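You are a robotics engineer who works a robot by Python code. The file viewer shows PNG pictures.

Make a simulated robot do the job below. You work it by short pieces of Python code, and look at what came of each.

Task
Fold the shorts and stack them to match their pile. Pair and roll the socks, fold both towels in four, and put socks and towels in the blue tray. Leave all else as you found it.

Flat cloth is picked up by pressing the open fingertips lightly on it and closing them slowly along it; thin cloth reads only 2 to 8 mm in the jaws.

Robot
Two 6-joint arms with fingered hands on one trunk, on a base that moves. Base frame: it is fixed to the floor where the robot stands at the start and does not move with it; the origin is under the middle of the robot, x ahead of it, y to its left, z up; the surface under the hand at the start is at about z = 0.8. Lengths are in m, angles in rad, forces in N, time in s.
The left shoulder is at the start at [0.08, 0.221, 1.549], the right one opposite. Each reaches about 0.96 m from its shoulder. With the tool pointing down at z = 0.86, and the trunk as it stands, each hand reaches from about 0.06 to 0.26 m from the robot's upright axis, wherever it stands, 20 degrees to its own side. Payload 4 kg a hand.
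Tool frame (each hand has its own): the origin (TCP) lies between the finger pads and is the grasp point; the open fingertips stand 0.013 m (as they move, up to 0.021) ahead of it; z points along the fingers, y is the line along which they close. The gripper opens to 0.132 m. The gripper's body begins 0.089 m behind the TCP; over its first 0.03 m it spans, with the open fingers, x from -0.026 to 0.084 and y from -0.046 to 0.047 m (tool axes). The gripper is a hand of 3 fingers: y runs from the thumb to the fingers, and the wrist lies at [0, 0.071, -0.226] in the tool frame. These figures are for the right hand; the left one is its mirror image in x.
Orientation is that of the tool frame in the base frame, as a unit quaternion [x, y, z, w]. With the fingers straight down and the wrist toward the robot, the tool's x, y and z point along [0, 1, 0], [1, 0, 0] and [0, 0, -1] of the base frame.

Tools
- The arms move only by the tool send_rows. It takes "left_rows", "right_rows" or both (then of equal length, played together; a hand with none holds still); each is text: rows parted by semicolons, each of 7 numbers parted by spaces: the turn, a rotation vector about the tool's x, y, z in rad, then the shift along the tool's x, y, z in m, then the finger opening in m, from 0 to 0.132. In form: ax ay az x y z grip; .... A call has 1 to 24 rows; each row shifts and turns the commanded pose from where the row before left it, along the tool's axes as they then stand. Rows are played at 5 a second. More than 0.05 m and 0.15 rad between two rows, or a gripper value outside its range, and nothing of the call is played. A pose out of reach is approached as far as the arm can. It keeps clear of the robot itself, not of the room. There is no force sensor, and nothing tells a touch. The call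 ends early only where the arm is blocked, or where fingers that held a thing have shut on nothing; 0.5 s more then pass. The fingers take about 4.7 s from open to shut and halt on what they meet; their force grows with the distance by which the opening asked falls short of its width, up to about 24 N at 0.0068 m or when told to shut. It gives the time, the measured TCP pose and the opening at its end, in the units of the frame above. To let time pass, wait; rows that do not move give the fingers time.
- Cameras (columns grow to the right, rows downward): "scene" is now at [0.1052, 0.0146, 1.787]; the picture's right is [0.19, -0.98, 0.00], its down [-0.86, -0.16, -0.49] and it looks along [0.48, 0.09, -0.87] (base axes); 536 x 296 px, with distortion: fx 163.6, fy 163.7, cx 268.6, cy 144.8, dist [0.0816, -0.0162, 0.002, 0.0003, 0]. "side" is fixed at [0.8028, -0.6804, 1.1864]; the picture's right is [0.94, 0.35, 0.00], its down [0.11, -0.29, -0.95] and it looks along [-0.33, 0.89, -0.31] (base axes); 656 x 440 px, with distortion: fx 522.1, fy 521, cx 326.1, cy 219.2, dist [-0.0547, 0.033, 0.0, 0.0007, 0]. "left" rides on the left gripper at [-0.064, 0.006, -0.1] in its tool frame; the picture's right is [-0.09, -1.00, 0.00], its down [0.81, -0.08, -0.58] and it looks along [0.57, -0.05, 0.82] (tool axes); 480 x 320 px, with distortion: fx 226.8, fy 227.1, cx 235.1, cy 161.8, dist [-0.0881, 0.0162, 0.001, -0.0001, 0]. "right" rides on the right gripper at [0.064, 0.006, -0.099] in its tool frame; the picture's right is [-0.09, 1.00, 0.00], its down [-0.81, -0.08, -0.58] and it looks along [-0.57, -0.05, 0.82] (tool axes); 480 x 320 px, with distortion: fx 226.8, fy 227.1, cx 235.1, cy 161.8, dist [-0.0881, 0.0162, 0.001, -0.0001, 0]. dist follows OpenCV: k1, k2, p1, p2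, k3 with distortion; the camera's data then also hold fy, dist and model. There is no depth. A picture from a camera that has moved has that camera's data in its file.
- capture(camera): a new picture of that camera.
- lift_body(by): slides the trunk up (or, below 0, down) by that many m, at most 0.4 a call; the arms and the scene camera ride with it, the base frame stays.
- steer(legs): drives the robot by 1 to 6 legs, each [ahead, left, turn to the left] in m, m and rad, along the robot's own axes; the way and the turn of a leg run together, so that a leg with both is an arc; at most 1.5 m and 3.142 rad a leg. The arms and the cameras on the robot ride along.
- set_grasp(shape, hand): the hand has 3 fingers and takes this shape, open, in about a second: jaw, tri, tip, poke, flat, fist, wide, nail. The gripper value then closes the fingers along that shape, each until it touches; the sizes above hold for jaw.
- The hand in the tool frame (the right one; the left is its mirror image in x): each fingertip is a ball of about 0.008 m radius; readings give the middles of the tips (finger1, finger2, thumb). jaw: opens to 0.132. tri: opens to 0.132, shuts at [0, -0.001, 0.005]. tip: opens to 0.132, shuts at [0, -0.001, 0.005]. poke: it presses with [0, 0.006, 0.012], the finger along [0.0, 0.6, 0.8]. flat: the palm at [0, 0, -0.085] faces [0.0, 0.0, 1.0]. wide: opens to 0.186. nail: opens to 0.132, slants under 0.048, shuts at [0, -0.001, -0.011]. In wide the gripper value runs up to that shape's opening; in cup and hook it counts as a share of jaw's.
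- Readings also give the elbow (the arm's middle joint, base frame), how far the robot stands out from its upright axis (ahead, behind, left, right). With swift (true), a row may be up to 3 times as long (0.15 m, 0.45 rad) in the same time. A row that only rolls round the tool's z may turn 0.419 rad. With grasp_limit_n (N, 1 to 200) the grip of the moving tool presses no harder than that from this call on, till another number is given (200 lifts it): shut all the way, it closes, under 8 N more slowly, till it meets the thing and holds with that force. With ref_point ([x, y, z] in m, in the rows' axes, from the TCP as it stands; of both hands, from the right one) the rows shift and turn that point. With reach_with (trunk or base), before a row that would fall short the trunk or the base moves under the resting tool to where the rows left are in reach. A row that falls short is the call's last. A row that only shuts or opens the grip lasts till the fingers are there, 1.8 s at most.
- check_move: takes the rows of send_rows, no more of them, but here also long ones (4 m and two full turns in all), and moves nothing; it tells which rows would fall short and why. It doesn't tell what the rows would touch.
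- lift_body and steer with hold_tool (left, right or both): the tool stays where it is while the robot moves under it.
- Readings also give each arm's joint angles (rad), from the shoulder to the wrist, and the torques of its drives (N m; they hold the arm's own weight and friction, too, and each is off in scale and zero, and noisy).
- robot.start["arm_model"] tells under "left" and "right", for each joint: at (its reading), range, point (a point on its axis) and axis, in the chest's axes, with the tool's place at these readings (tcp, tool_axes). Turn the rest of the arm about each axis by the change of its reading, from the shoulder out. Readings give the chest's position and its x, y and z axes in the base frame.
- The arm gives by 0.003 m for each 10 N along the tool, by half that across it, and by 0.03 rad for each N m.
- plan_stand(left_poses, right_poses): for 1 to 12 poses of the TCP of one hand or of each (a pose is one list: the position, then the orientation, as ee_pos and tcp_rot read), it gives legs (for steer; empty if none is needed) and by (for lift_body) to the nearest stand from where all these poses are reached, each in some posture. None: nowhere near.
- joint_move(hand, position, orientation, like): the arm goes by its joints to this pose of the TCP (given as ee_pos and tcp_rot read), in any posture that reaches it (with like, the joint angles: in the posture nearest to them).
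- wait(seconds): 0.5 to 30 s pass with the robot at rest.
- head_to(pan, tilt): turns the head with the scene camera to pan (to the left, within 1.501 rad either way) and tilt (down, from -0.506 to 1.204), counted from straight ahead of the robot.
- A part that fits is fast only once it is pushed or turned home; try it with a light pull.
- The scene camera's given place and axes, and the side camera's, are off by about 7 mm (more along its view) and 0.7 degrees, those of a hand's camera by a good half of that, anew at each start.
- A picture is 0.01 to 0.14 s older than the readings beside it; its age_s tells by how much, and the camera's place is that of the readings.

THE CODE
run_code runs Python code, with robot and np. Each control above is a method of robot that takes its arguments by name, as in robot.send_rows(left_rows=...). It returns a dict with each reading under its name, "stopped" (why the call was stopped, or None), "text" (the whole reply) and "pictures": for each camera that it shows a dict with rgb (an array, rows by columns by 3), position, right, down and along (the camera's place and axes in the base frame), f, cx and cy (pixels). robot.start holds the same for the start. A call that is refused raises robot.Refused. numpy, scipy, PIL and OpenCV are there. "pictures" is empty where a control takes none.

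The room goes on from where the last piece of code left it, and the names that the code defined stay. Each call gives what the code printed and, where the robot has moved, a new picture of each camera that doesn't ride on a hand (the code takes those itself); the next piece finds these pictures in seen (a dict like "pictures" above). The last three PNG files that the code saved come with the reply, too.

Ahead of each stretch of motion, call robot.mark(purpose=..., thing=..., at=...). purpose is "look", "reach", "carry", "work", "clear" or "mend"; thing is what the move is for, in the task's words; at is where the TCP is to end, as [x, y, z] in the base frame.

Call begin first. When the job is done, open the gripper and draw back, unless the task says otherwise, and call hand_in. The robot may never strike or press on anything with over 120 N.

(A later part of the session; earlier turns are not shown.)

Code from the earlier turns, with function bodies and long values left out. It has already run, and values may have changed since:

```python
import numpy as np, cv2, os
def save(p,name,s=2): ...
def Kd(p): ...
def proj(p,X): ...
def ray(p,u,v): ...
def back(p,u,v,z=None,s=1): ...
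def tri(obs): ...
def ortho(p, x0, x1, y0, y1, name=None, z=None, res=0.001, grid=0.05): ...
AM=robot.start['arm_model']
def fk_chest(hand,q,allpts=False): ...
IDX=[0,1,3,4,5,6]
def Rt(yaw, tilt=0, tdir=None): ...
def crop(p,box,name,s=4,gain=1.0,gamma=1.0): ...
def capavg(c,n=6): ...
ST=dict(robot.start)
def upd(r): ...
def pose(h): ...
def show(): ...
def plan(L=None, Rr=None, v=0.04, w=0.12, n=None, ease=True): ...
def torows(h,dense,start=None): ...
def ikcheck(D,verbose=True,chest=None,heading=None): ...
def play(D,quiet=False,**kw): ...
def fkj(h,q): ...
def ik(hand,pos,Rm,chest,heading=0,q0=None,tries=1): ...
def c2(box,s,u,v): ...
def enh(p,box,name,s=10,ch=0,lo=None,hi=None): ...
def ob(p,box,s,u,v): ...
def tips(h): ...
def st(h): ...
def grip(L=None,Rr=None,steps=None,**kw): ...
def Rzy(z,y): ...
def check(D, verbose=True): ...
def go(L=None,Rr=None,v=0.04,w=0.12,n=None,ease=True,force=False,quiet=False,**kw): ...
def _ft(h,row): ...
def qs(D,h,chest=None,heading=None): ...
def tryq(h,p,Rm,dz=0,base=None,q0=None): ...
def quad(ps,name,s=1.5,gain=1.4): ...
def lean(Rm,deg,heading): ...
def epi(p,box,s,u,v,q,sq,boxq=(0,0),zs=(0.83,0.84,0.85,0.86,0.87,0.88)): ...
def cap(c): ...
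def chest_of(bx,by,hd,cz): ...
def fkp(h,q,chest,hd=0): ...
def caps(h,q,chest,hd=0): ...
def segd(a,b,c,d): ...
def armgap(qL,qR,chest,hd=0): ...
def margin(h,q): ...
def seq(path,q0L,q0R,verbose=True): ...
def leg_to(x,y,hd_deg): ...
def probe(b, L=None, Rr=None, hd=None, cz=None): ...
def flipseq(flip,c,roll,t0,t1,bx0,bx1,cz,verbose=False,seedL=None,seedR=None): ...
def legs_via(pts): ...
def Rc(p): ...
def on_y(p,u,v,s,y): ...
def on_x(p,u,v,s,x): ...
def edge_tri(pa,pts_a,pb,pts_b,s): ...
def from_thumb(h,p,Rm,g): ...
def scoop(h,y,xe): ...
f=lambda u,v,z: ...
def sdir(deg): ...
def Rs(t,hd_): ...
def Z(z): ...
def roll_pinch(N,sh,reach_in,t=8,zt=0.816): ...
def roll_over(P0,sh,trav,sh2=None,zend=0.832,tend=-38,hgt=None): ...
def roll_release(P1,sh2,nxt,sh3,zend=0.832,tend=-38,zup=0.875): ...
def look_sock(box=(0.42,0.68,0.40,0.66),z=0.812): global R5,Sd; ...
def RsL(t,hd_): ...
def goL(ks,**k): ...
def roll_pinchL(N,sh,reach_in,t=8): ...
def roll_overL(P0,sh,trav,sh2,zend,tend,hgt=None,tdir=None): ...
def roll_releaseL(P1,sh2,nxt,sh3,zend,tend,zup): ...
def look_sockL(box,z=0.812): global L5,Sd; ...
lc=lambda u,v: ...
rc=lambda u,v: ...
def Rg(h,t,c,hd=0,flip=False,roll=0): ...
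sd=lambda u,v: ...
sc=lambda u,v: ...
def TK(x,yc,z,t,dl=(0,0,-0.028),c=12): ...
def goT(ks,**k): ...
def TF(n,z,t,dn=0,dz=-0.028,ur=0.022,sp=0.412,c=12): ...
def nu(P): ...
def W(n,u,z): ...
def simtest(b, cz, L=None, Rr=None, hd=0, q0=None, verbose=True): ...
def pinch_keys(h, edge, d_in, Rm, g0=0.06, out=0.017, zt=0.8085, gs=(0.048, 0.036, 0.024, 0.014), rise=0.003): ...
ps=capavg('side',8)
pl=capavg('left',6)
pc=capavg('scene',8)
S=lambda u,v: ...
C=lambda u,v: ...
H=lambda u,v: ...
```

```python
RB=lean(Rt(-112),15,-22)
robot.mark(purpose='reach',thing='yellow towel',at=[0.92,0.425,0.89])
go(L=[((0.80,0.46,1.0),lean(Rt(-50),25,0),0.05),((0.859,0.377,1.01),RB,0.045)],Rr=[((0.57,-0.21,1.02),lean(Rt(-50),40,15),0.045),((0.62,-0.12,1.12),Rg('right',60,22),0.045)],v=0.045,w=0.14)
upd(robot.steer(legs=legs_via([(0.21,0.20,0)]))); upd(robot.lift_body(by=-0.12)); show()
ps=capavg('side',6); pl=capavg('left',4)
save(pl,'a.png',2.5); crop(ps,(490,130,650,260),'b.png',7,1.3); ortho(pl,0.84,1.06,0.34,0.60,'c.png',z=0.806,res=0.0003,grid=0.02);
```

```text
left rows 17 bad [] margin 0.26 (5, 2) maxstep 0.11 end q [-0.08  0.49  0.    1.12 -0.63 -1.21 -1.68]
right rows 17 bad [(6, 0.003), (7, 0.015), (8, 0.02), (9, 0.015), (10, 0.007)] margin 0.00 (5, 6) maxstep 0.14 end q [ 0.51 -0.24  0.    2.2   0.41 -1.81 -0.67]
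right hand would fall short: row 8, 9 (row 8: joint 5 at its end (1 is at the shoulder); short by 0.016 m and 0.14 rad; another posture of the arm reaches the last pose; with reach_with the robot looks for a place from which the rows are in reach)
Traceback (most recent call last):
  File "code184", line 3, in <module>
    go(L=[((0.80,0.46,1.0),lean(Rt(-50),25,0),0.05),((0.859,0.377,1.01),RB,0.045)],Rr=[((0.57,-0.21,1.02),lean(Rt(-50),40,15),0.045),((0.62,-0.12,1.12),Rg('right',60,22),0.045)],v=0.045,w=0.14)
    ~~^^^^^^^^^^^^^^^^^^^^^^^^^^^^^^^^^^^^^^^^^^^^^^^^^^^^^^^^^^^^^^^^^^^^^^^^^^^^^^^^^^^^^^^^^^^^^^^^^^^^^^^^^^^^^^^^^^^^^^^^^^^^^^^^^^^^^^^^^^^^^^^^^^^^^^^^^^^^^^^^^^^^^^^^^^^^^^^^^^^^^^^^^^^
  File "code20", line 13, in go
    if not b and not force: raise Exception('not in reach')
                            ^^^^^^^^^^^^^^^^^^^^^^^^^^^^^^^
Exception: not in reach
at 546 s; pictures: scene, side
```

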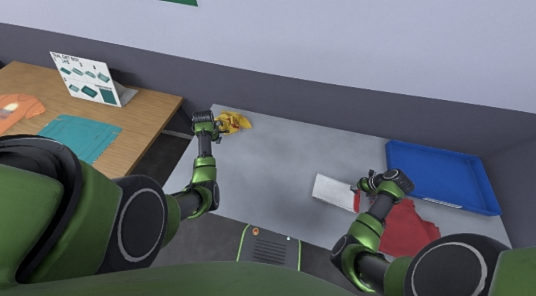

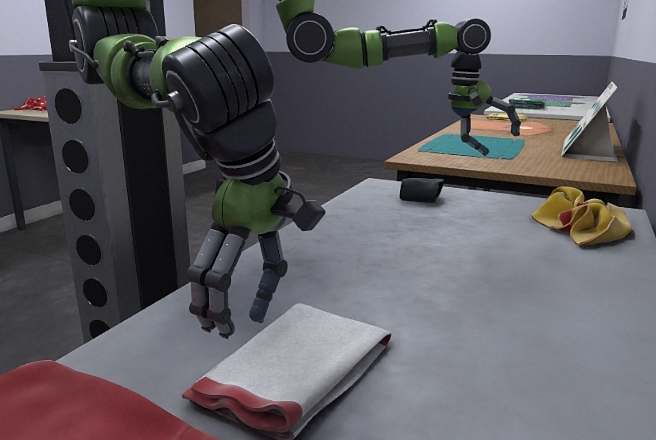

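```python
robot.mark(purpose='reach',thing='yellow towel',at=[0.92,0.425,0.89])
go(L=[((0.80,0.46,1.0),lean(Rt(-50),25,0),0.05),((0.859,0.377,1.01),RB,0.045)],Rr=[((0.61,-0.19,0.97),lean(Rt(-55),28,-15),0.045),((0.67,-0.10,1.05),Rg('right',52,12),0.045)],v=0.045,w=0.14)
upd(robot.steer(legs=legs_via([(0.21,0.20,0)]))); upd(robot.lift_body(by=-0.12)); show()
ps=capavg('side',6); pl=capavg('left',4)
save(pl,'a.png',2.5); crop(ps,(490,130,650,260),'b.png',7,1.3); ortho(pl,0.84,1.06,0.34,0.60,'c.png',z=0.806,res=0.0003,grid=0.02);
```

```text
left rows 17 bad [] margin 0.26 (5, 2) maxstep 0.10 end q [-0.08  0.49  0.    1.12 -0.63 -1.21 -1.68]
right rows 17 bad [] margin 0.17 (5, 7) maxstep 0.11 end q [ 0.25 -0.16  0.    1.99  0.2  -1.68 -0.36]
check ok
left err [-0.001  0.     0.001] rot 0.003
right err [ 0.001 -0.001  0.   ] rot 0.005
left [0.858 0.377 1.011] z [ 0.24 -0.1  -0.97] y [-0.38 -0.93  0.  ] open 0.0452 q [-0.08  0.47  0.    1.17 -0.62 -1.22 -1.7 ]
right [ 0.671 -0.101  1.05 ] z [ 0.77  0.21 -0.6 ] y [ 0.62 -0.    0.79] open 0.0456 q [ 0.26 -0.16  0.    2.    0.21 -1.69 -0.36]
base [0.1489, 0.1522, 0.006] chest [0.1537, 0.1518, 1.5635] t 551.2 stopped None
left [0.919 0.422 0.891] z [ 0.24 -0.1  -0.97] y [-0.38 -0.92  0.  ] open 0.0452 q [-0.08  0.47  0.    1.17 -0.62 -1.22 -1.7 ]
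right [ 0.73  -0.057  0.931] z [ 0.77  0.2  -0.6 ] y [ 0.61 -0.01  0.79] open 0.0456 q [ 0.26 -0.16  0.    2.    0.21 -1.69 -0.37]
base [0.2116, 0.1998, -0.002] chest [0.2143, 0.1997, 1.4441] t 555.2 stopped None
at 555 s; pictures: scene, side, a.png, b.png, c.png
```

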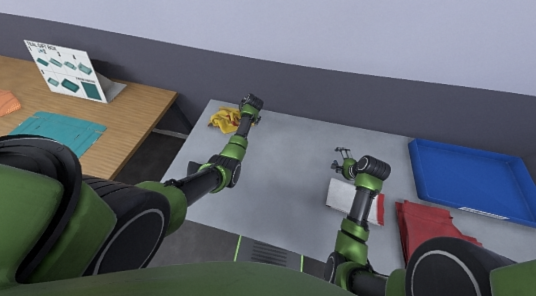

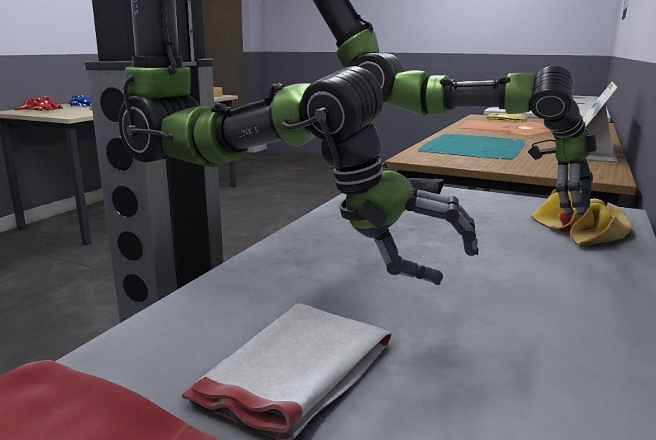

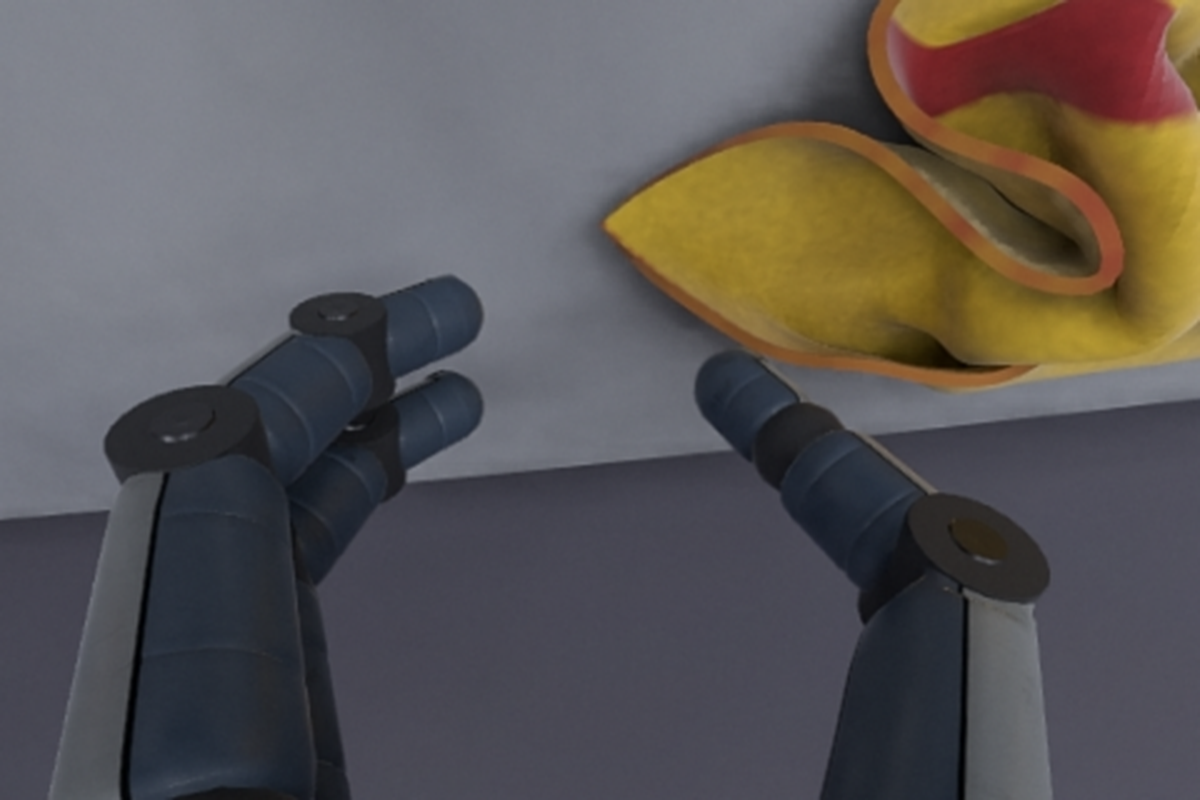

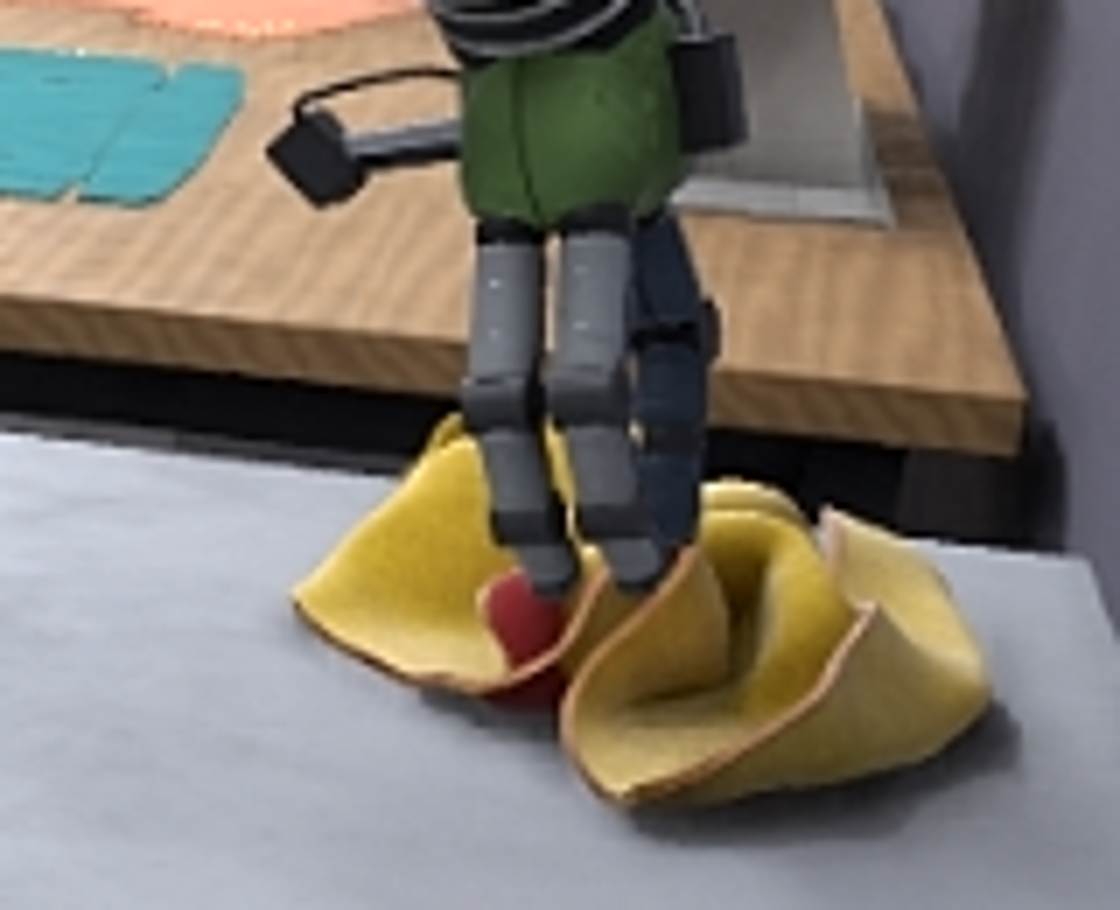

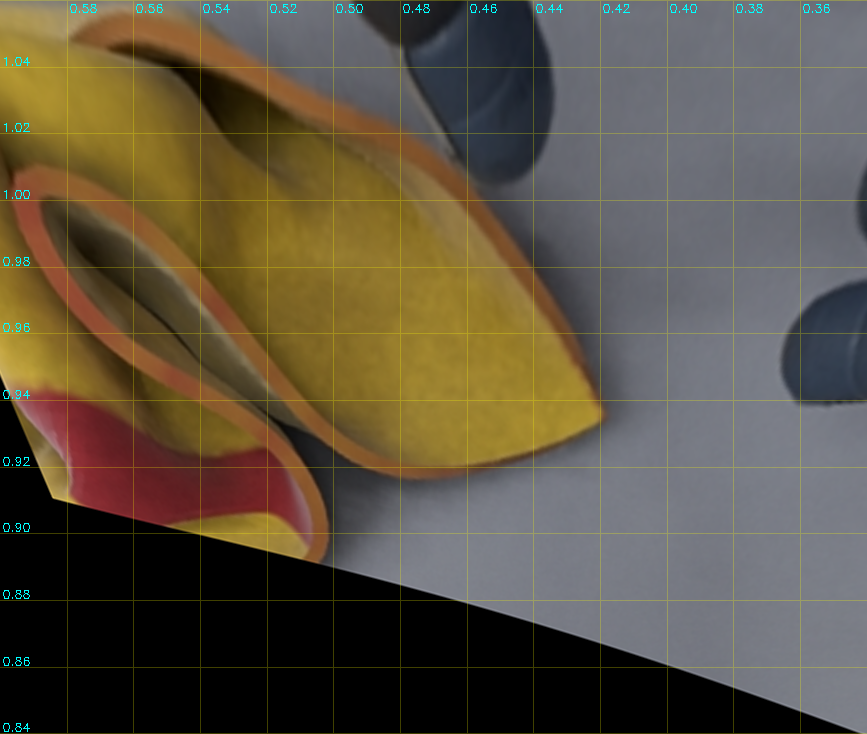

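```python
Bp,e=tri([(pl,603/2.5,225/2.5,1),(ps,625/7+490,800/7+130,1)]); print(Bp,e,back(pl,603/2.5,225/2.5,0.808))
Bp=back(pl,603/2.5,225/2.5,max(0.806,Bp[2])); d=np.array([np.cos(np.radians(69)),np.sin(np.radians(69)),0]); T=Bp+d*0.038; T[2]=0.812
k0=from_thumb('left',T,RB,0.045); print(k0[0])
robot.mark(purpose='reach',thing='yellow towel',at=list(k0[0]))
go(L=[(k0[0]+[0,0,0.03],RB,0.045),k0],v=[0.028,0.014],quiet=True); print(tips('left'))
p1=capavg('left',2)
go(L=[from_thumb('left',T,RB,0.03),from_thumb('left',T,RB,0.018),from_thumb('left',T+[0,0,0.001],RB,0.009)],n=7,ease=False,quiet=True); grip(L=[0]); show(); print(tips('left'))
p2=capavg('left',2)
robot.mark(purpose='work',thing='yellow towel',at=[0.90,0.44,0.90])
go(L=[((0.91,0.44,0.89),None,0)],v=0.025)
p3=capavg('left',2); ps=capavg('side',4)
quad([p1,p2,p3,p3],'a.png',gain=1.2); crop(ps,(490,130,650,260),'b.png',7,1.3);
```

```text
[0.932 0.419 0.803] [0.0043, 0.0043] [0.934 0.42  0.808]
[0.937 0.426 0.816]
check ok
[[0.917 0.402 0.809]
 [0.939 0.391 0.815]
 [0.95  0.455 0.813]]
check ok
left [0.943 0.443 0.816] z [ 0.24 -0.09 -0.97] y [-0.37 -0.93 -0.  ] open 0.0088 q [-0.04  0.63  0.    0.67 -0.73 -0.95 -1.49]
right [ 0.729 -0.056  0.93 ] z [ 0.77  0.2  -0.6 ] y [ 0.62 -0.01  0.79] open 0.0456 q [ 0.26 -0.16  0.    2.    0.21 -1.68 -0.36]
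base [0.2116, 0.1998, -0.002] chest [0.214, 0.1994, 1.4442] t 559.3 stopped None
[[0.93  0.44  0.81 ]
 [0.951 0.431 0.816]
 [0.945 0.447 0.816]]
left rows 5 bad [] margin 0.69 (3, 0) maxstep 0.17 end q [-0.04  0.45  0.    1.18 -0.62 -1.21 -1.72]
check ok
left err [-0.001  0.001 -0.001] rot 0.000
left [0.909 0.441 0.889] z [ 0.24 -0.09 -0.97] y [-0.37 -0.93 -0.  ] open 0.0052 q [-0.04  0.44  0.    1.21 -0.62 -1.22 -1.73]
right [ 0.73  -0.056  0.93 ] z [ 0.77  0.21 -0.6 ] y [ 0.62 -0.01  0.79] open 0.0456 q [ 0.26 -0.16  0.    2.    0.21 -1.68 -0.36]
base [0.2116, 0.1998, -0.002] chest [0.2144, 0.1997, 1.4441] t 560.9 stopped None
at 561 s; pictures: scene, side, a.png, b.png
```

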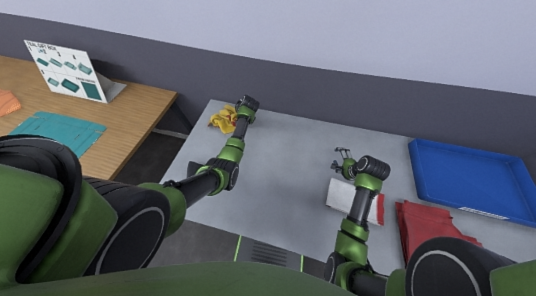

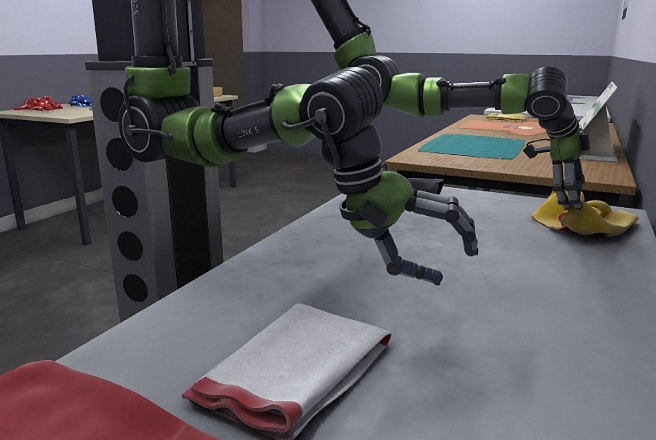

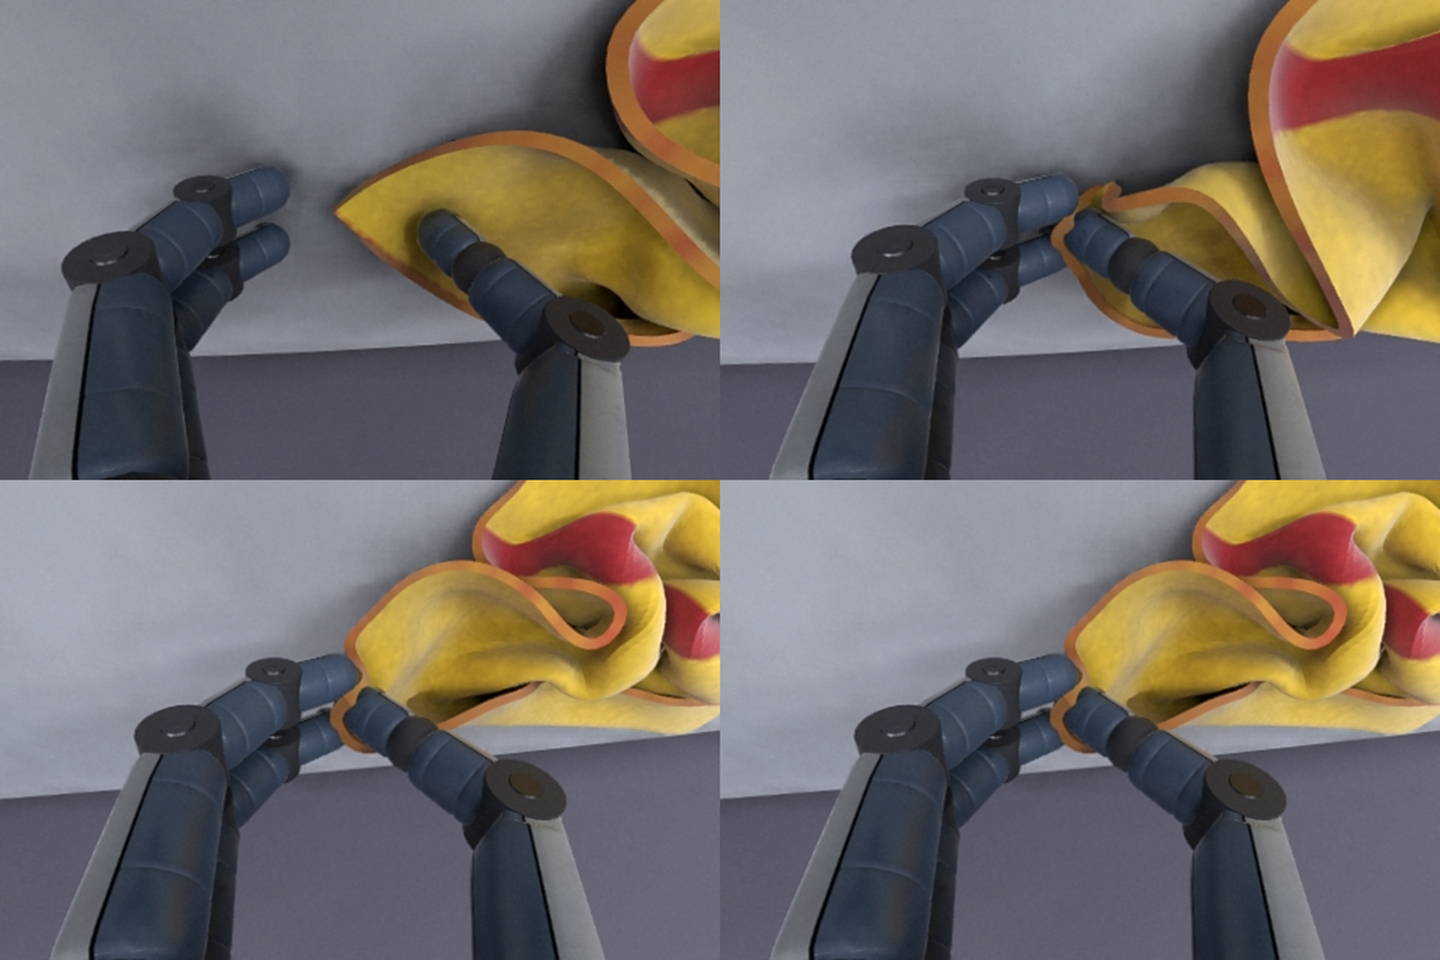

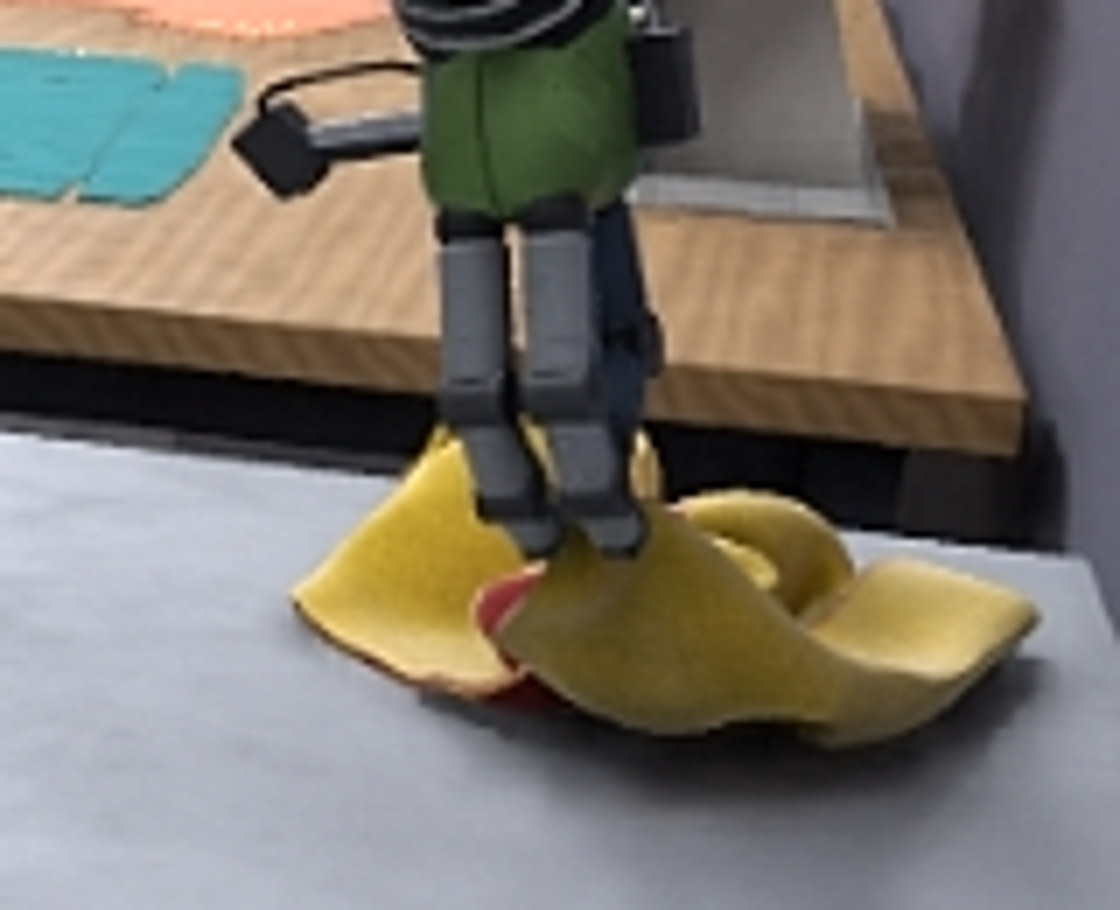

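```python
robot.mark(purpose='work',thing='yellow towel',at=[0.66,0.33,1.385])
upd(robot.lift_body(by=0.125)); print(ST['left_opening'] if 'left_opening' in ST else [k for k in ST])
upd(robot.steer(legs=legs_via([(0.03,0.24,0)]))); show()
pl=capavg('left',2); save(pl,'c.png',1.5)
ks=[((0.73,0.45,1.12),lean(Rt(-70),32,-12),0),((0.70,0.39,1.25),lean(Rt(-30),52,-15),0),((0.66,0.33,1.385),Rg('left',72,20),0)]
D=plan(L=ks,v=0.035); ikcheck(D); check(D)
```

```text
0.0052
left [0.729 0.482 1.013] z [ 0.24 -0.09 -0.97] y [-0.37 -0.93 -0.  ] open 0.0052 q [-0.04  0.44  0.    1.21 -0.62 -1.22 -1.73]
right [ 0.55  -0.015  1.055] z [ 0.77  0.21 -0.6 ] y [ 0.62 -0.01  0.79] open 0.0456 q [ 0.26 -0.16  0.    2.    0.21 -1.69 -0.36]
base [0.0285, 0.2424, 0.002] chest [0.0344, 0.2401, 1.5681] t 565.6 stopped None
left rows 19 bad [(12, 0.004), (13, 0.016), (14, 0.018), (15, 0.02), (16, 0.021), (17, 0.02), (18, 0.019)] margin 0.00 (5, 12) maxstep 0.13 end q [-0.14  0.39  0.    2.25  0.22 -2.01  0.  ]
left hand would fall short: row 13, 14, 16, 18 (row 13: joint 5 at its end (1 is at the shoulder); short by 0.007 m and 0.035 rad; no clear posture reaches the last pose from here; it does with the base 0.0 m ahead and 0.1 to the left; it does with the tool turned by [0.0, -0.175, 0.192] rad about the base axes; with reach_with the robot looks for a place from which the rows are in reach)
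at 566 s; pictures: scene, side, c.png
```

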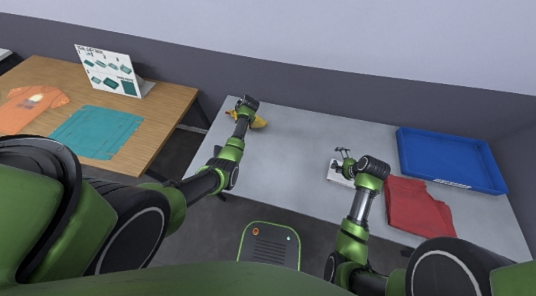

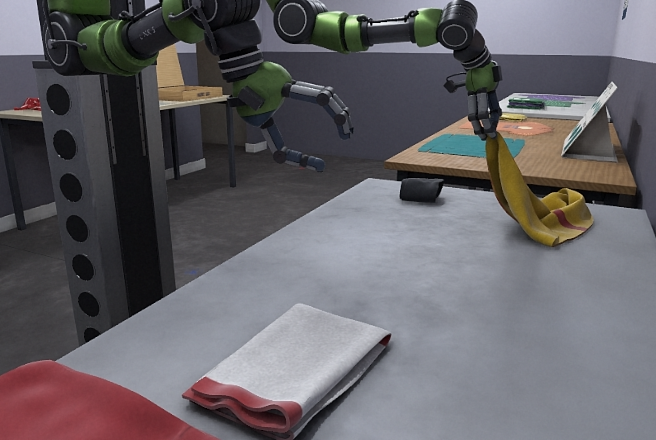

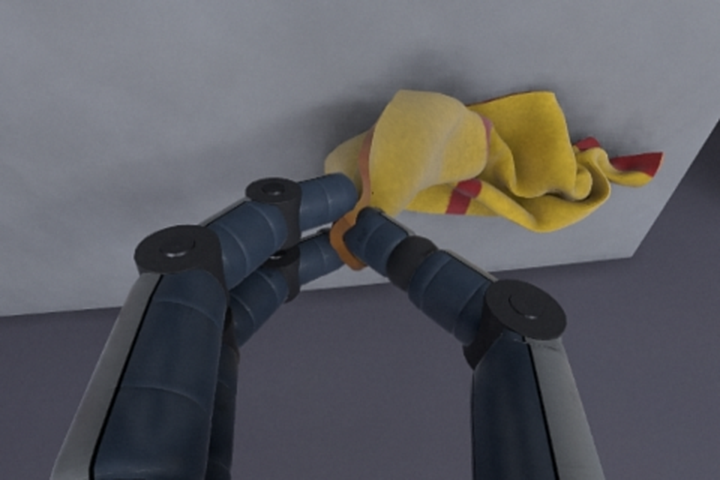

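```python
def RH(h,yaw,ln,hd_): return lean(Rt(yaw),ln,hd_)
for ks in ([((0.73,0.45,1.12),RH('left',-100,32,-15),0),((0.71,0.39,1.25),RH('left',-85,50,-15),0),((0.68,0.33,1.385),RH('left',-70,68,-15),0)],
           [((0.73,0.45,1.12),RH('left',-90,32,-15),0),((0.72,0.39,1.25),RH('left',-65,55,-15),0),((0.69,0.33,1.385),RH('left',-40,76,-15),0)],
           [((0.73,0.45,1.12),RH('left',-80,35,-15),0),((0.72,0.39,1.25),RH('left',-45,60,-15),0),((0.69,0.33,1.385),RH('left',-15,80,-15),0)]):
    D=plan(L=ks,v=0.035); ikcheck(D); check(D)
```

```text
left rows 13 bad [] margin 0.18 (5, 12) maxstep 0.14 end q [-0.35  0.39  0.    2.19 -0.64 -1.83 -0.93]
check ok
left rows 15 bad [] margin 0.12 (5, 14) maxstep 0.11 end q [-0.28  0.38  0.    2.19 -0.3  -1.88 -0.43]
check ok
left rows 18 bad [] margin 0.15 (5, 16) maxstep 0.12 end q [-0.2   0.35  0.    2.2   0.04 -1.86 -0.04]
check ok
at 566 s; pictures: scene, side
```

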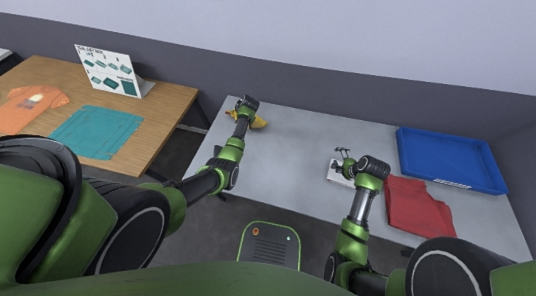

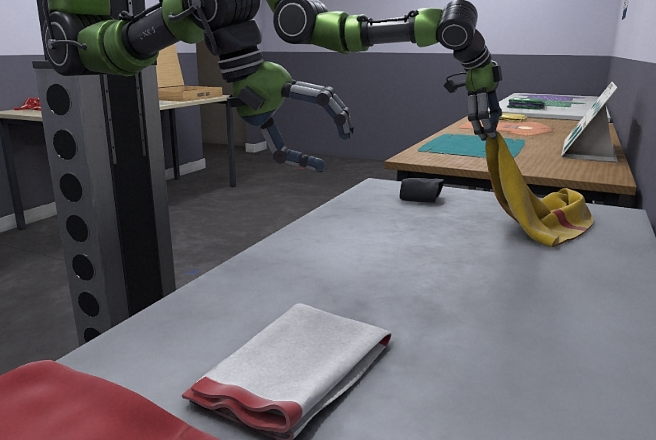

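```python
robot.mark(purpose='work',thing='yellow towel',at=[0.69,0.33,1.385])
go(L=ks,v=0.035)
ps=capavg('side',4); pl=capavg('left',2); pr=capavg('right',3); pc=capavg('scene',3)
quad([pl,pr],'a.png',gain=1.2); crop(ps,(300,0,600,330),'b.png',3.5,1.4);
```

```text
left rows 18 bad [] margin 0.15 (5, 16) maxstep 0.12 end q [-0.2   0.35  0.    2.2   0.04 -1.86 -0.04]
check ok
left err [-0.001  0.     0.001] rot 0.001
left [0.689 0.33  1.386] z [ 0.95 -0.25 -0.17] y [ 0.17 -0.04  0.98] open 0.004 q [-0.2   0.35  0.    2.22  0.04 -1.87 -0.04]
right [ 0.549 -0.015  1.055] z [ 0.77  0.21 -0.6 ] y [ 0.62 -0.01  0.79] open 0.0456 q [ 0.26 -0.16  0.    2.01  0.21 -1.69 -0.36]
base [0.0285, 0.2424, 0.002] chest [0.0325, 0.2399, 1.5681] t 569.8 stopped None
at 570 s; pictures: scene, side, a.png, b.png
```

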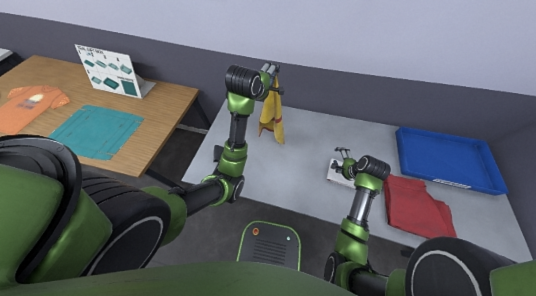

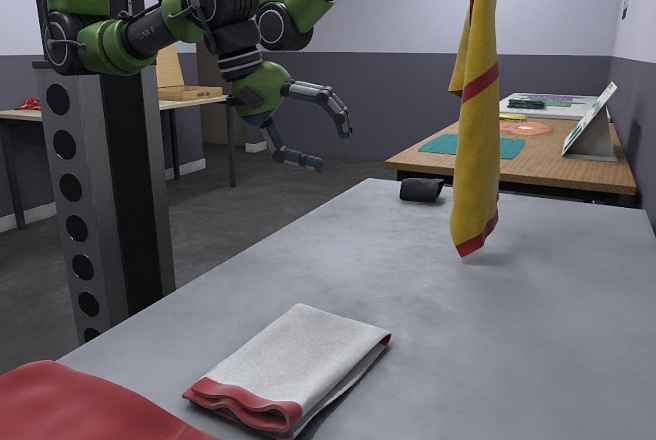

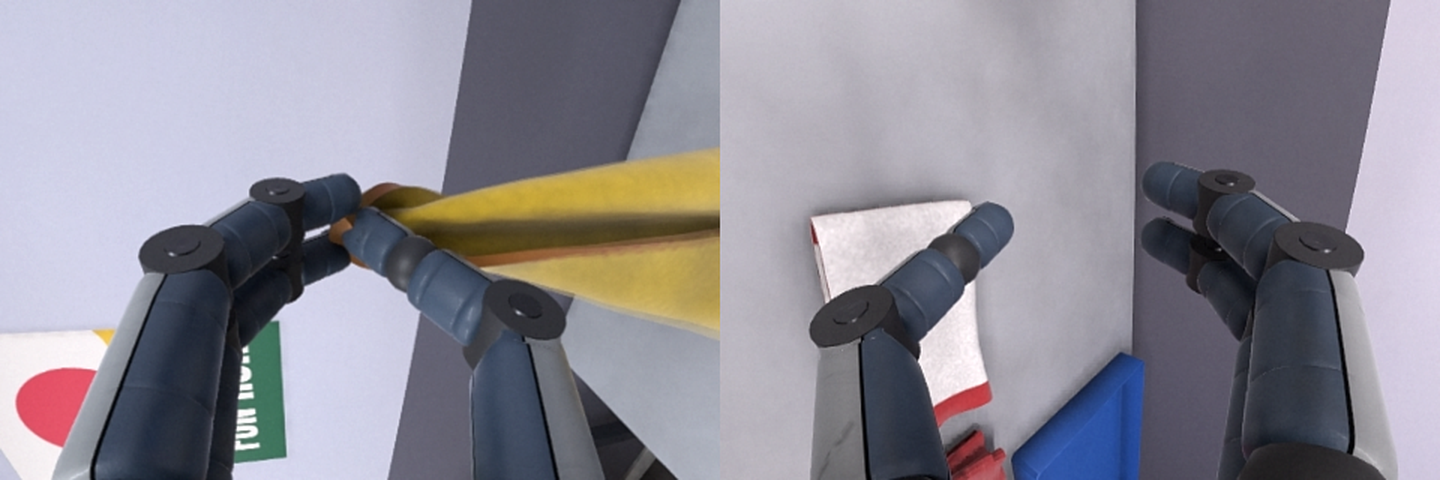

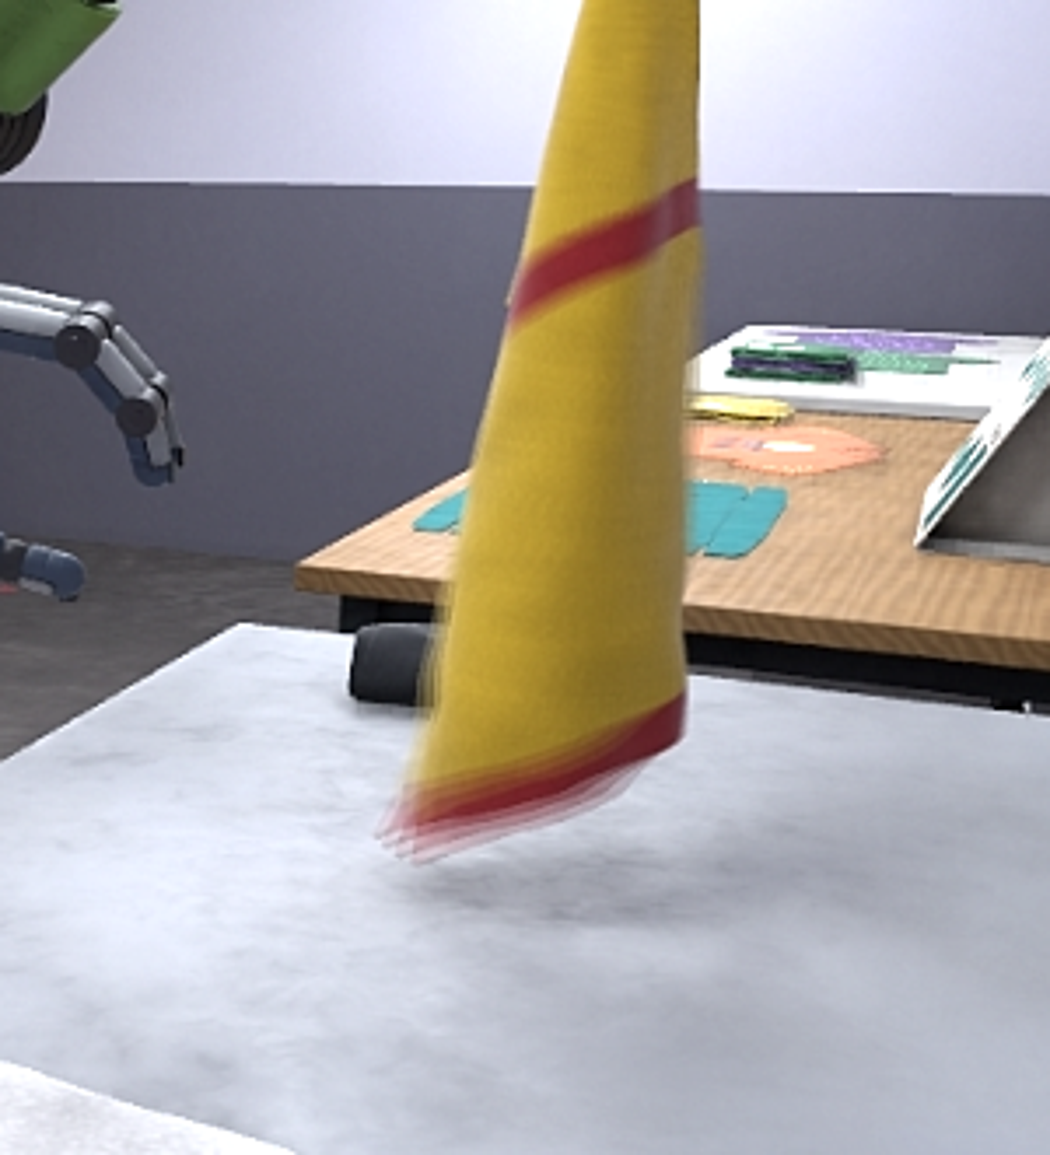

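```python
upd(robot.wait(seconds=2)); print(ST['left_opening'])
ps=capavg('side',4); pl=capavg('left',2); pc=capavg('scene',5)
crop(pl,(180,80,400,260),'a.png',5,1.3); crop(ps,(380,0,580,300),'b.png',4,1.4); crop(pc,(230,55,320,165),'c.png',10,1.1);
```

```text
0.004
at 575 s; pictures: scene, side, a.png, b.png, c.png
```

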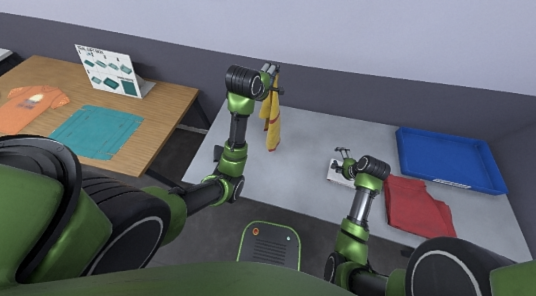

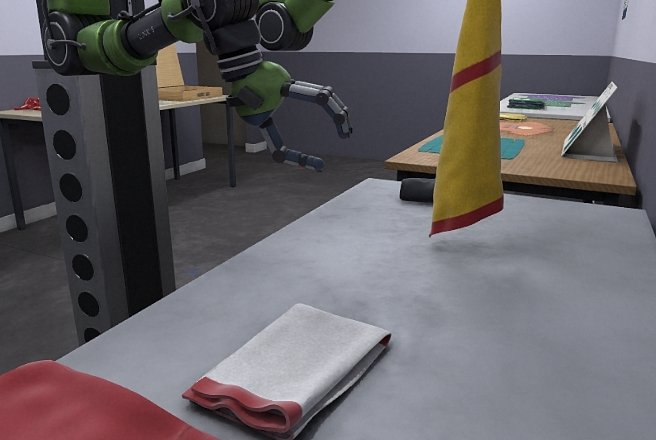

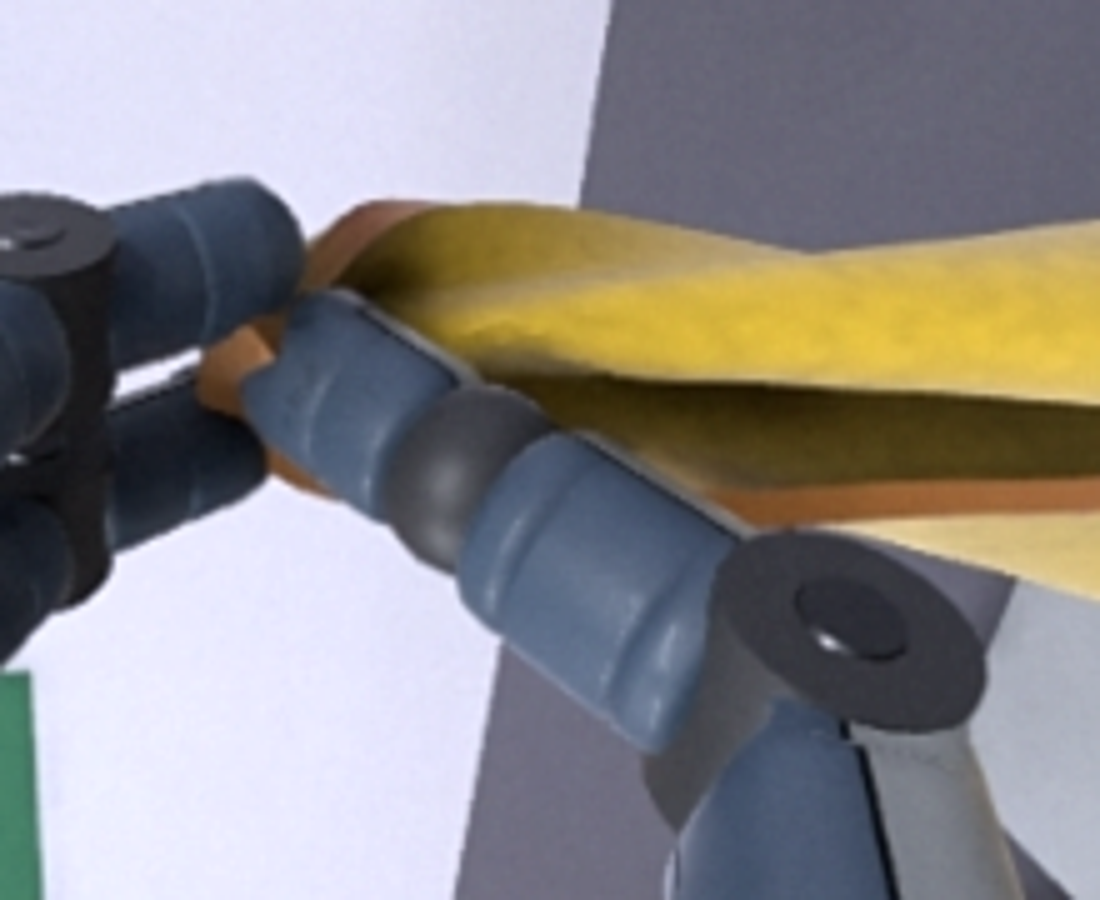

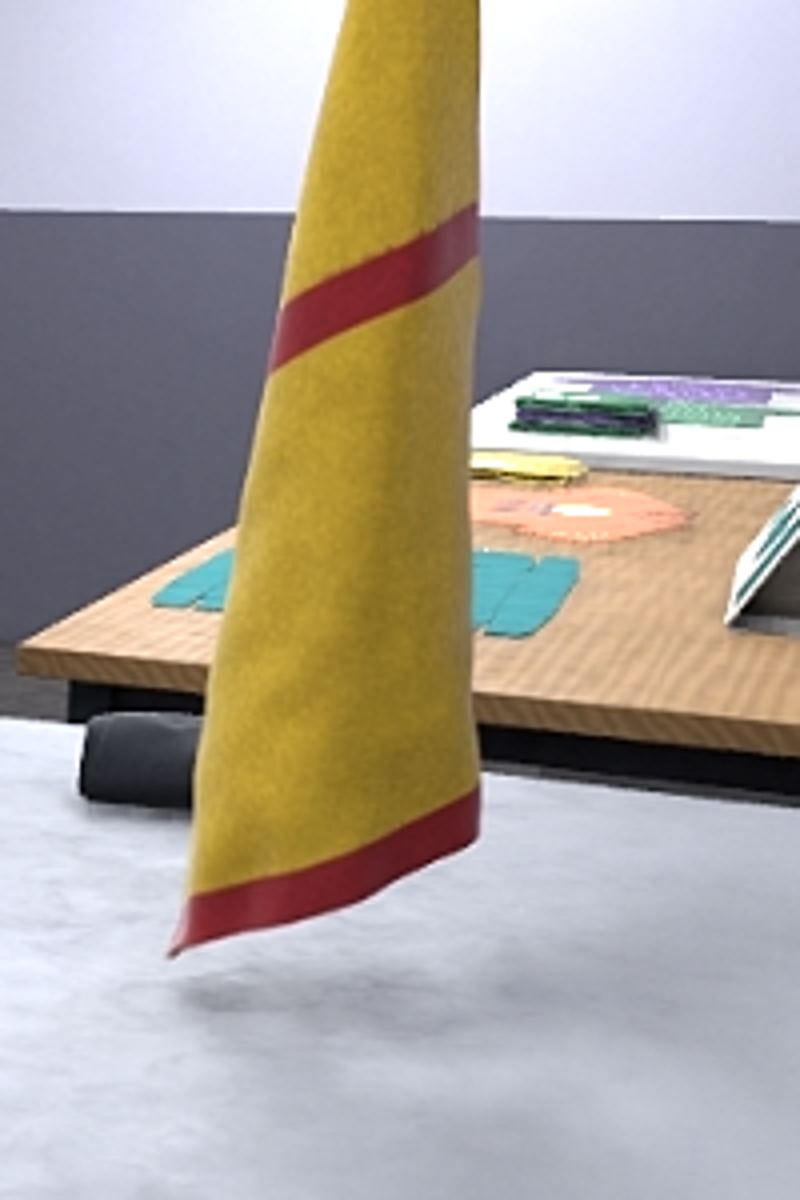

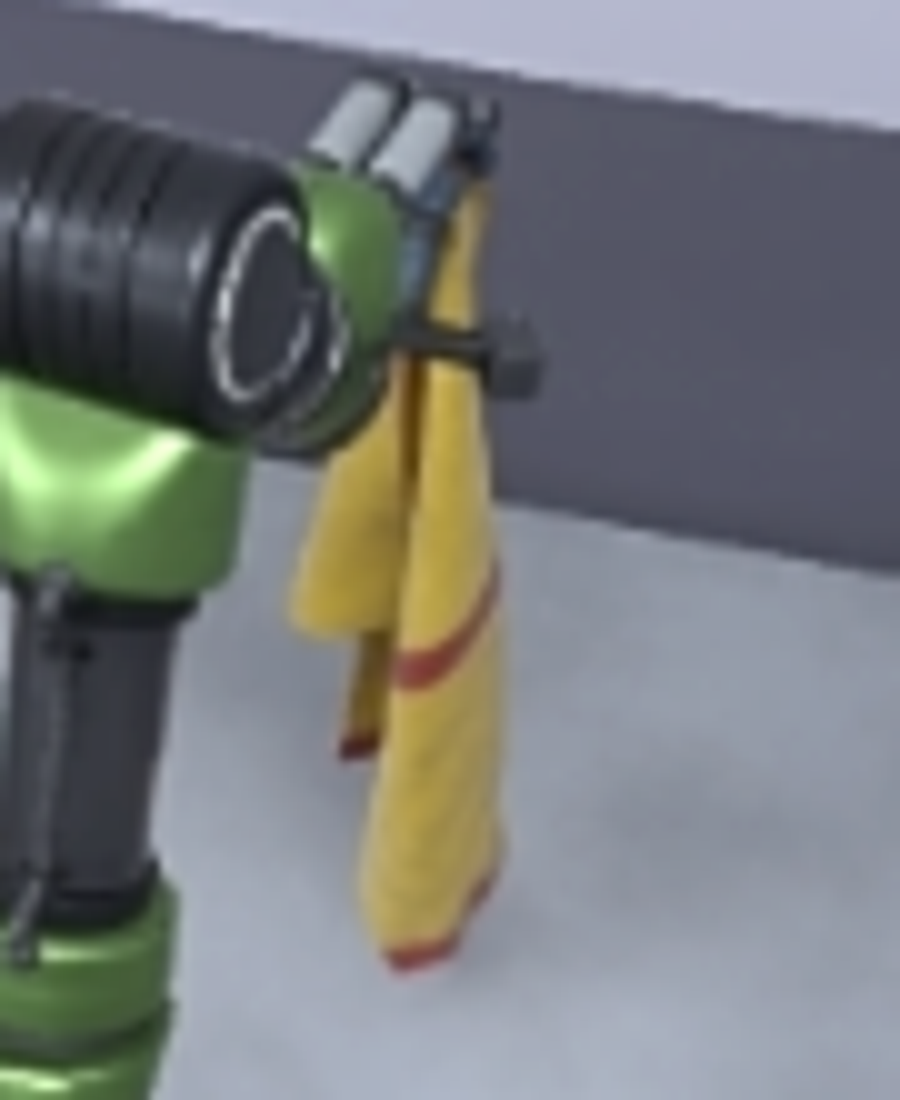

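```python
Cc=lambda u,v:(u/10+230,v/10+55)
print('D',[back(pc,*Cc(342,757),z) for z in (0.89,0.91,0.93)])
print('E',tri([(pc,*Cc(392,968),1),(ps,170/4+380,955/4,1)]))
print('bend',tri([(pc,*Cc(500,870),1),(ps,440/4+380,860/4,1)]))
def ikq(h,p,Rm,b,cz=1.568,q0=None):
    q,e=ik(h,np.array(p,float),Rm,np.array([b[0]+0.004,b[1],cz]),0.0,q0=np.array(ST[h+'_joint angles']) if q0 is None else q0)
    rg=np.array(AM[h]['range'])[IDX]; mg=np.minimum(q[IDX]-rg[:,0],rg[:,1]-q[IDX]); return q,e,mg.min()
b=(0.03,0.24)
for P in ((0.52,0.28,1.385),(0.58,0.28,1.385)):
  for psi in (-50,-70,-90):
    for tl_ in (50,65,80):
      for a in (150,180):
        rho=-(a-(-15-psi))
        ks=[(*pose('left'),0)]+[(np.array(pose('left')[0])*(1-s)+np.array(P)*s,RH('left',(-15+(psi+15)*s)+rho*s,80+(tl_-80)*s,-15+(psi+15)*s),0) for s in (0.33,0.66,1)]
        q=None; worst=9; bad=0
        for p,Rm,_ in ks:
            q,e,m=ikq('left',p,Rm,b,q0=q); worst=min(worst,m); bad=max(bad,e)
        if bad<2e-3: print(P,psi,tl_,a,'margin %.2f'%worst,np.round(q,2))
```

```text
D [array([0.738, 0.402, 0.89 ]), array([0.725, 0.399, 0.91 ]), array([0.712, 0.395, 0.93 ])]
E (array([0.625, 0.344, 0.802]), [0.0063, 0.0063])
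bend (array([0.725, 0.291, 0.864]), [0.0336, 0.0336])
(0.52, 0.28, 1.385) -50 80 150 margin 0.01 [-0.21 -0.26  0.    2.56  0.05 -0.59 -2.06]
(0.52, 0.28, 1.385) -70 50 150 margin 0.00 [-0.13  0.26  0.    2.53  0.26 -1.7  -2.21]
(0.52, 0.28, 1.385) -70 50 180 margin 0.06 [-0.04  0.18  0.    2.51  0.6  -1.41 -2.7 ]
(0.52, 0.28, 1.385) -70 65 150 margin 0.04 [-0.03  0.08  0.    2.53  0.45 -1.37 -2.15]
(0.52, 0.28, 1.385) -70 65 180 margin 0.08 [ 0.03  0.01  0.    2.47  0.82 -1.08 -2.76]
(0.52, 0.28, 1.385) -70 80 150 margin 0.09 [ 0.02 -0.08  0.    2.47  0.65 -1.03 -2.17]
(0.52, 0.28, 1.385) -70 80 180 margin 0.05 [ 0.06 -0.12  0.    2.39  1.12 -0.78 -2.95]
(0.52, 0.28, 1.385) -90 50 180 margin 0.05 [ 0.01  0.33  0.    2.35  0.78 -1.63 -2.56]
(0.52, 0.28, 1.385) -90 65 150 margin 0.07 [ 0.05  0.28  0.    2.34  0.72 -1.69 -2.06]
(0.52, 0.28, 1.385) -90 65 180 margin 0.14 [ 0.09  0.2   0.    2.31  0.99 -1.39 -2.57]
(0.52, 0.28, 1.385) -90 80 150 margin 0.14 [ 0.11  0.16  0.    2.29  0.92 -1.46 -2.05]
(0.52, 0.28, 1.385) -90 80 180 margin 0.14 [ 0.13  0.09  0.    2.24  1.2  -1.17 -2.63]
(0.58, 0.28, 1.385) -50 50 150 margin 0.07 [-0.24  0.24  0.    2.46 -0.02 -1.42 -2.32]
(0.58, 0.28, 1.385) -50 50 180 margin 0.13 [-0.15  0.18  0.    2.44  0.38 -1.18 -2.87]
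(0.58, 0.28, 1.385) -50 65 150 margin 0.10 [-0.19  0.05  0.    2.47  0.07 -1.03 -2.21]
(0.58, 0.28, 1.385) -50 65 180 margin 0.05 [-0.1   0.01  0.    2.42  0.56 -0.77 -2.95]
(0.58, 0.28, 1.385) -50 80 150 margin 0.14 [-0.17 -0.1   0.    2.41  0.13 -0.61 -2.12]
(0.58, 0.28, 1.385) -70 50 150 margin 0.03 [-0.11  0.36  0.    2.34  0.28 -1.62 -2.25]
(0.58, 0.28, 1.385) -70 50 180 margin 0.13 [-0.04  0.29  0.    2.32  0.62 -1.35 -2.74]
(0.58, 0.28, 1.385) -70 65 150 margin 0.14 [-0.03  0.21  0.    2.35  0.46 -1.32 -2.18]
(0.58, 0.28, 1.385) -70 65 180 margin 0.14 [ 0.03  0.15  0.    2.3   0.83 -1.05 -2.79]
(0.58, 0.28, 1.385) -70 80 150 margin 0.14 [ 0.02  0.07  0.    2.3   0.65 -1.01 -2.19]
(0.58, 0.28, 1.385) -70 80 180 margin 0.04 [ 0.05  0.03  0.    2.23  1.12 -0.76 -2.96]
(0.58, 0.28, 1.385) -90 50 180 margin 0.08 [ 0.01  0.43  0.    2.16  0.78 -1.56 -2.63]
(0.58, 0.28, 1.385) -90 65 150 margin 0.10 [ 0.04  0.39  0.    2.15  0.71 -1.62 -2.11]
(0.58, 0.28, 1.385) -90 65 180 margin 0.14 [ 0.08  0.32  0.    2.12  0.99 -1.34 -2.62]
(0.58, 0.28, 1.385) -90 80 150 margin 0.14 [ 0.1   0.28  0.    2.1   0.92 -1.41 -2.09]
(0.58, 0.28, 1.385) -90 80 180 margin 0.14 [ 0.11  0.22  0.    2.05  1.21 -1.14 -2.67]
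at 575 s; pictures: none, as the robot has not moved
```

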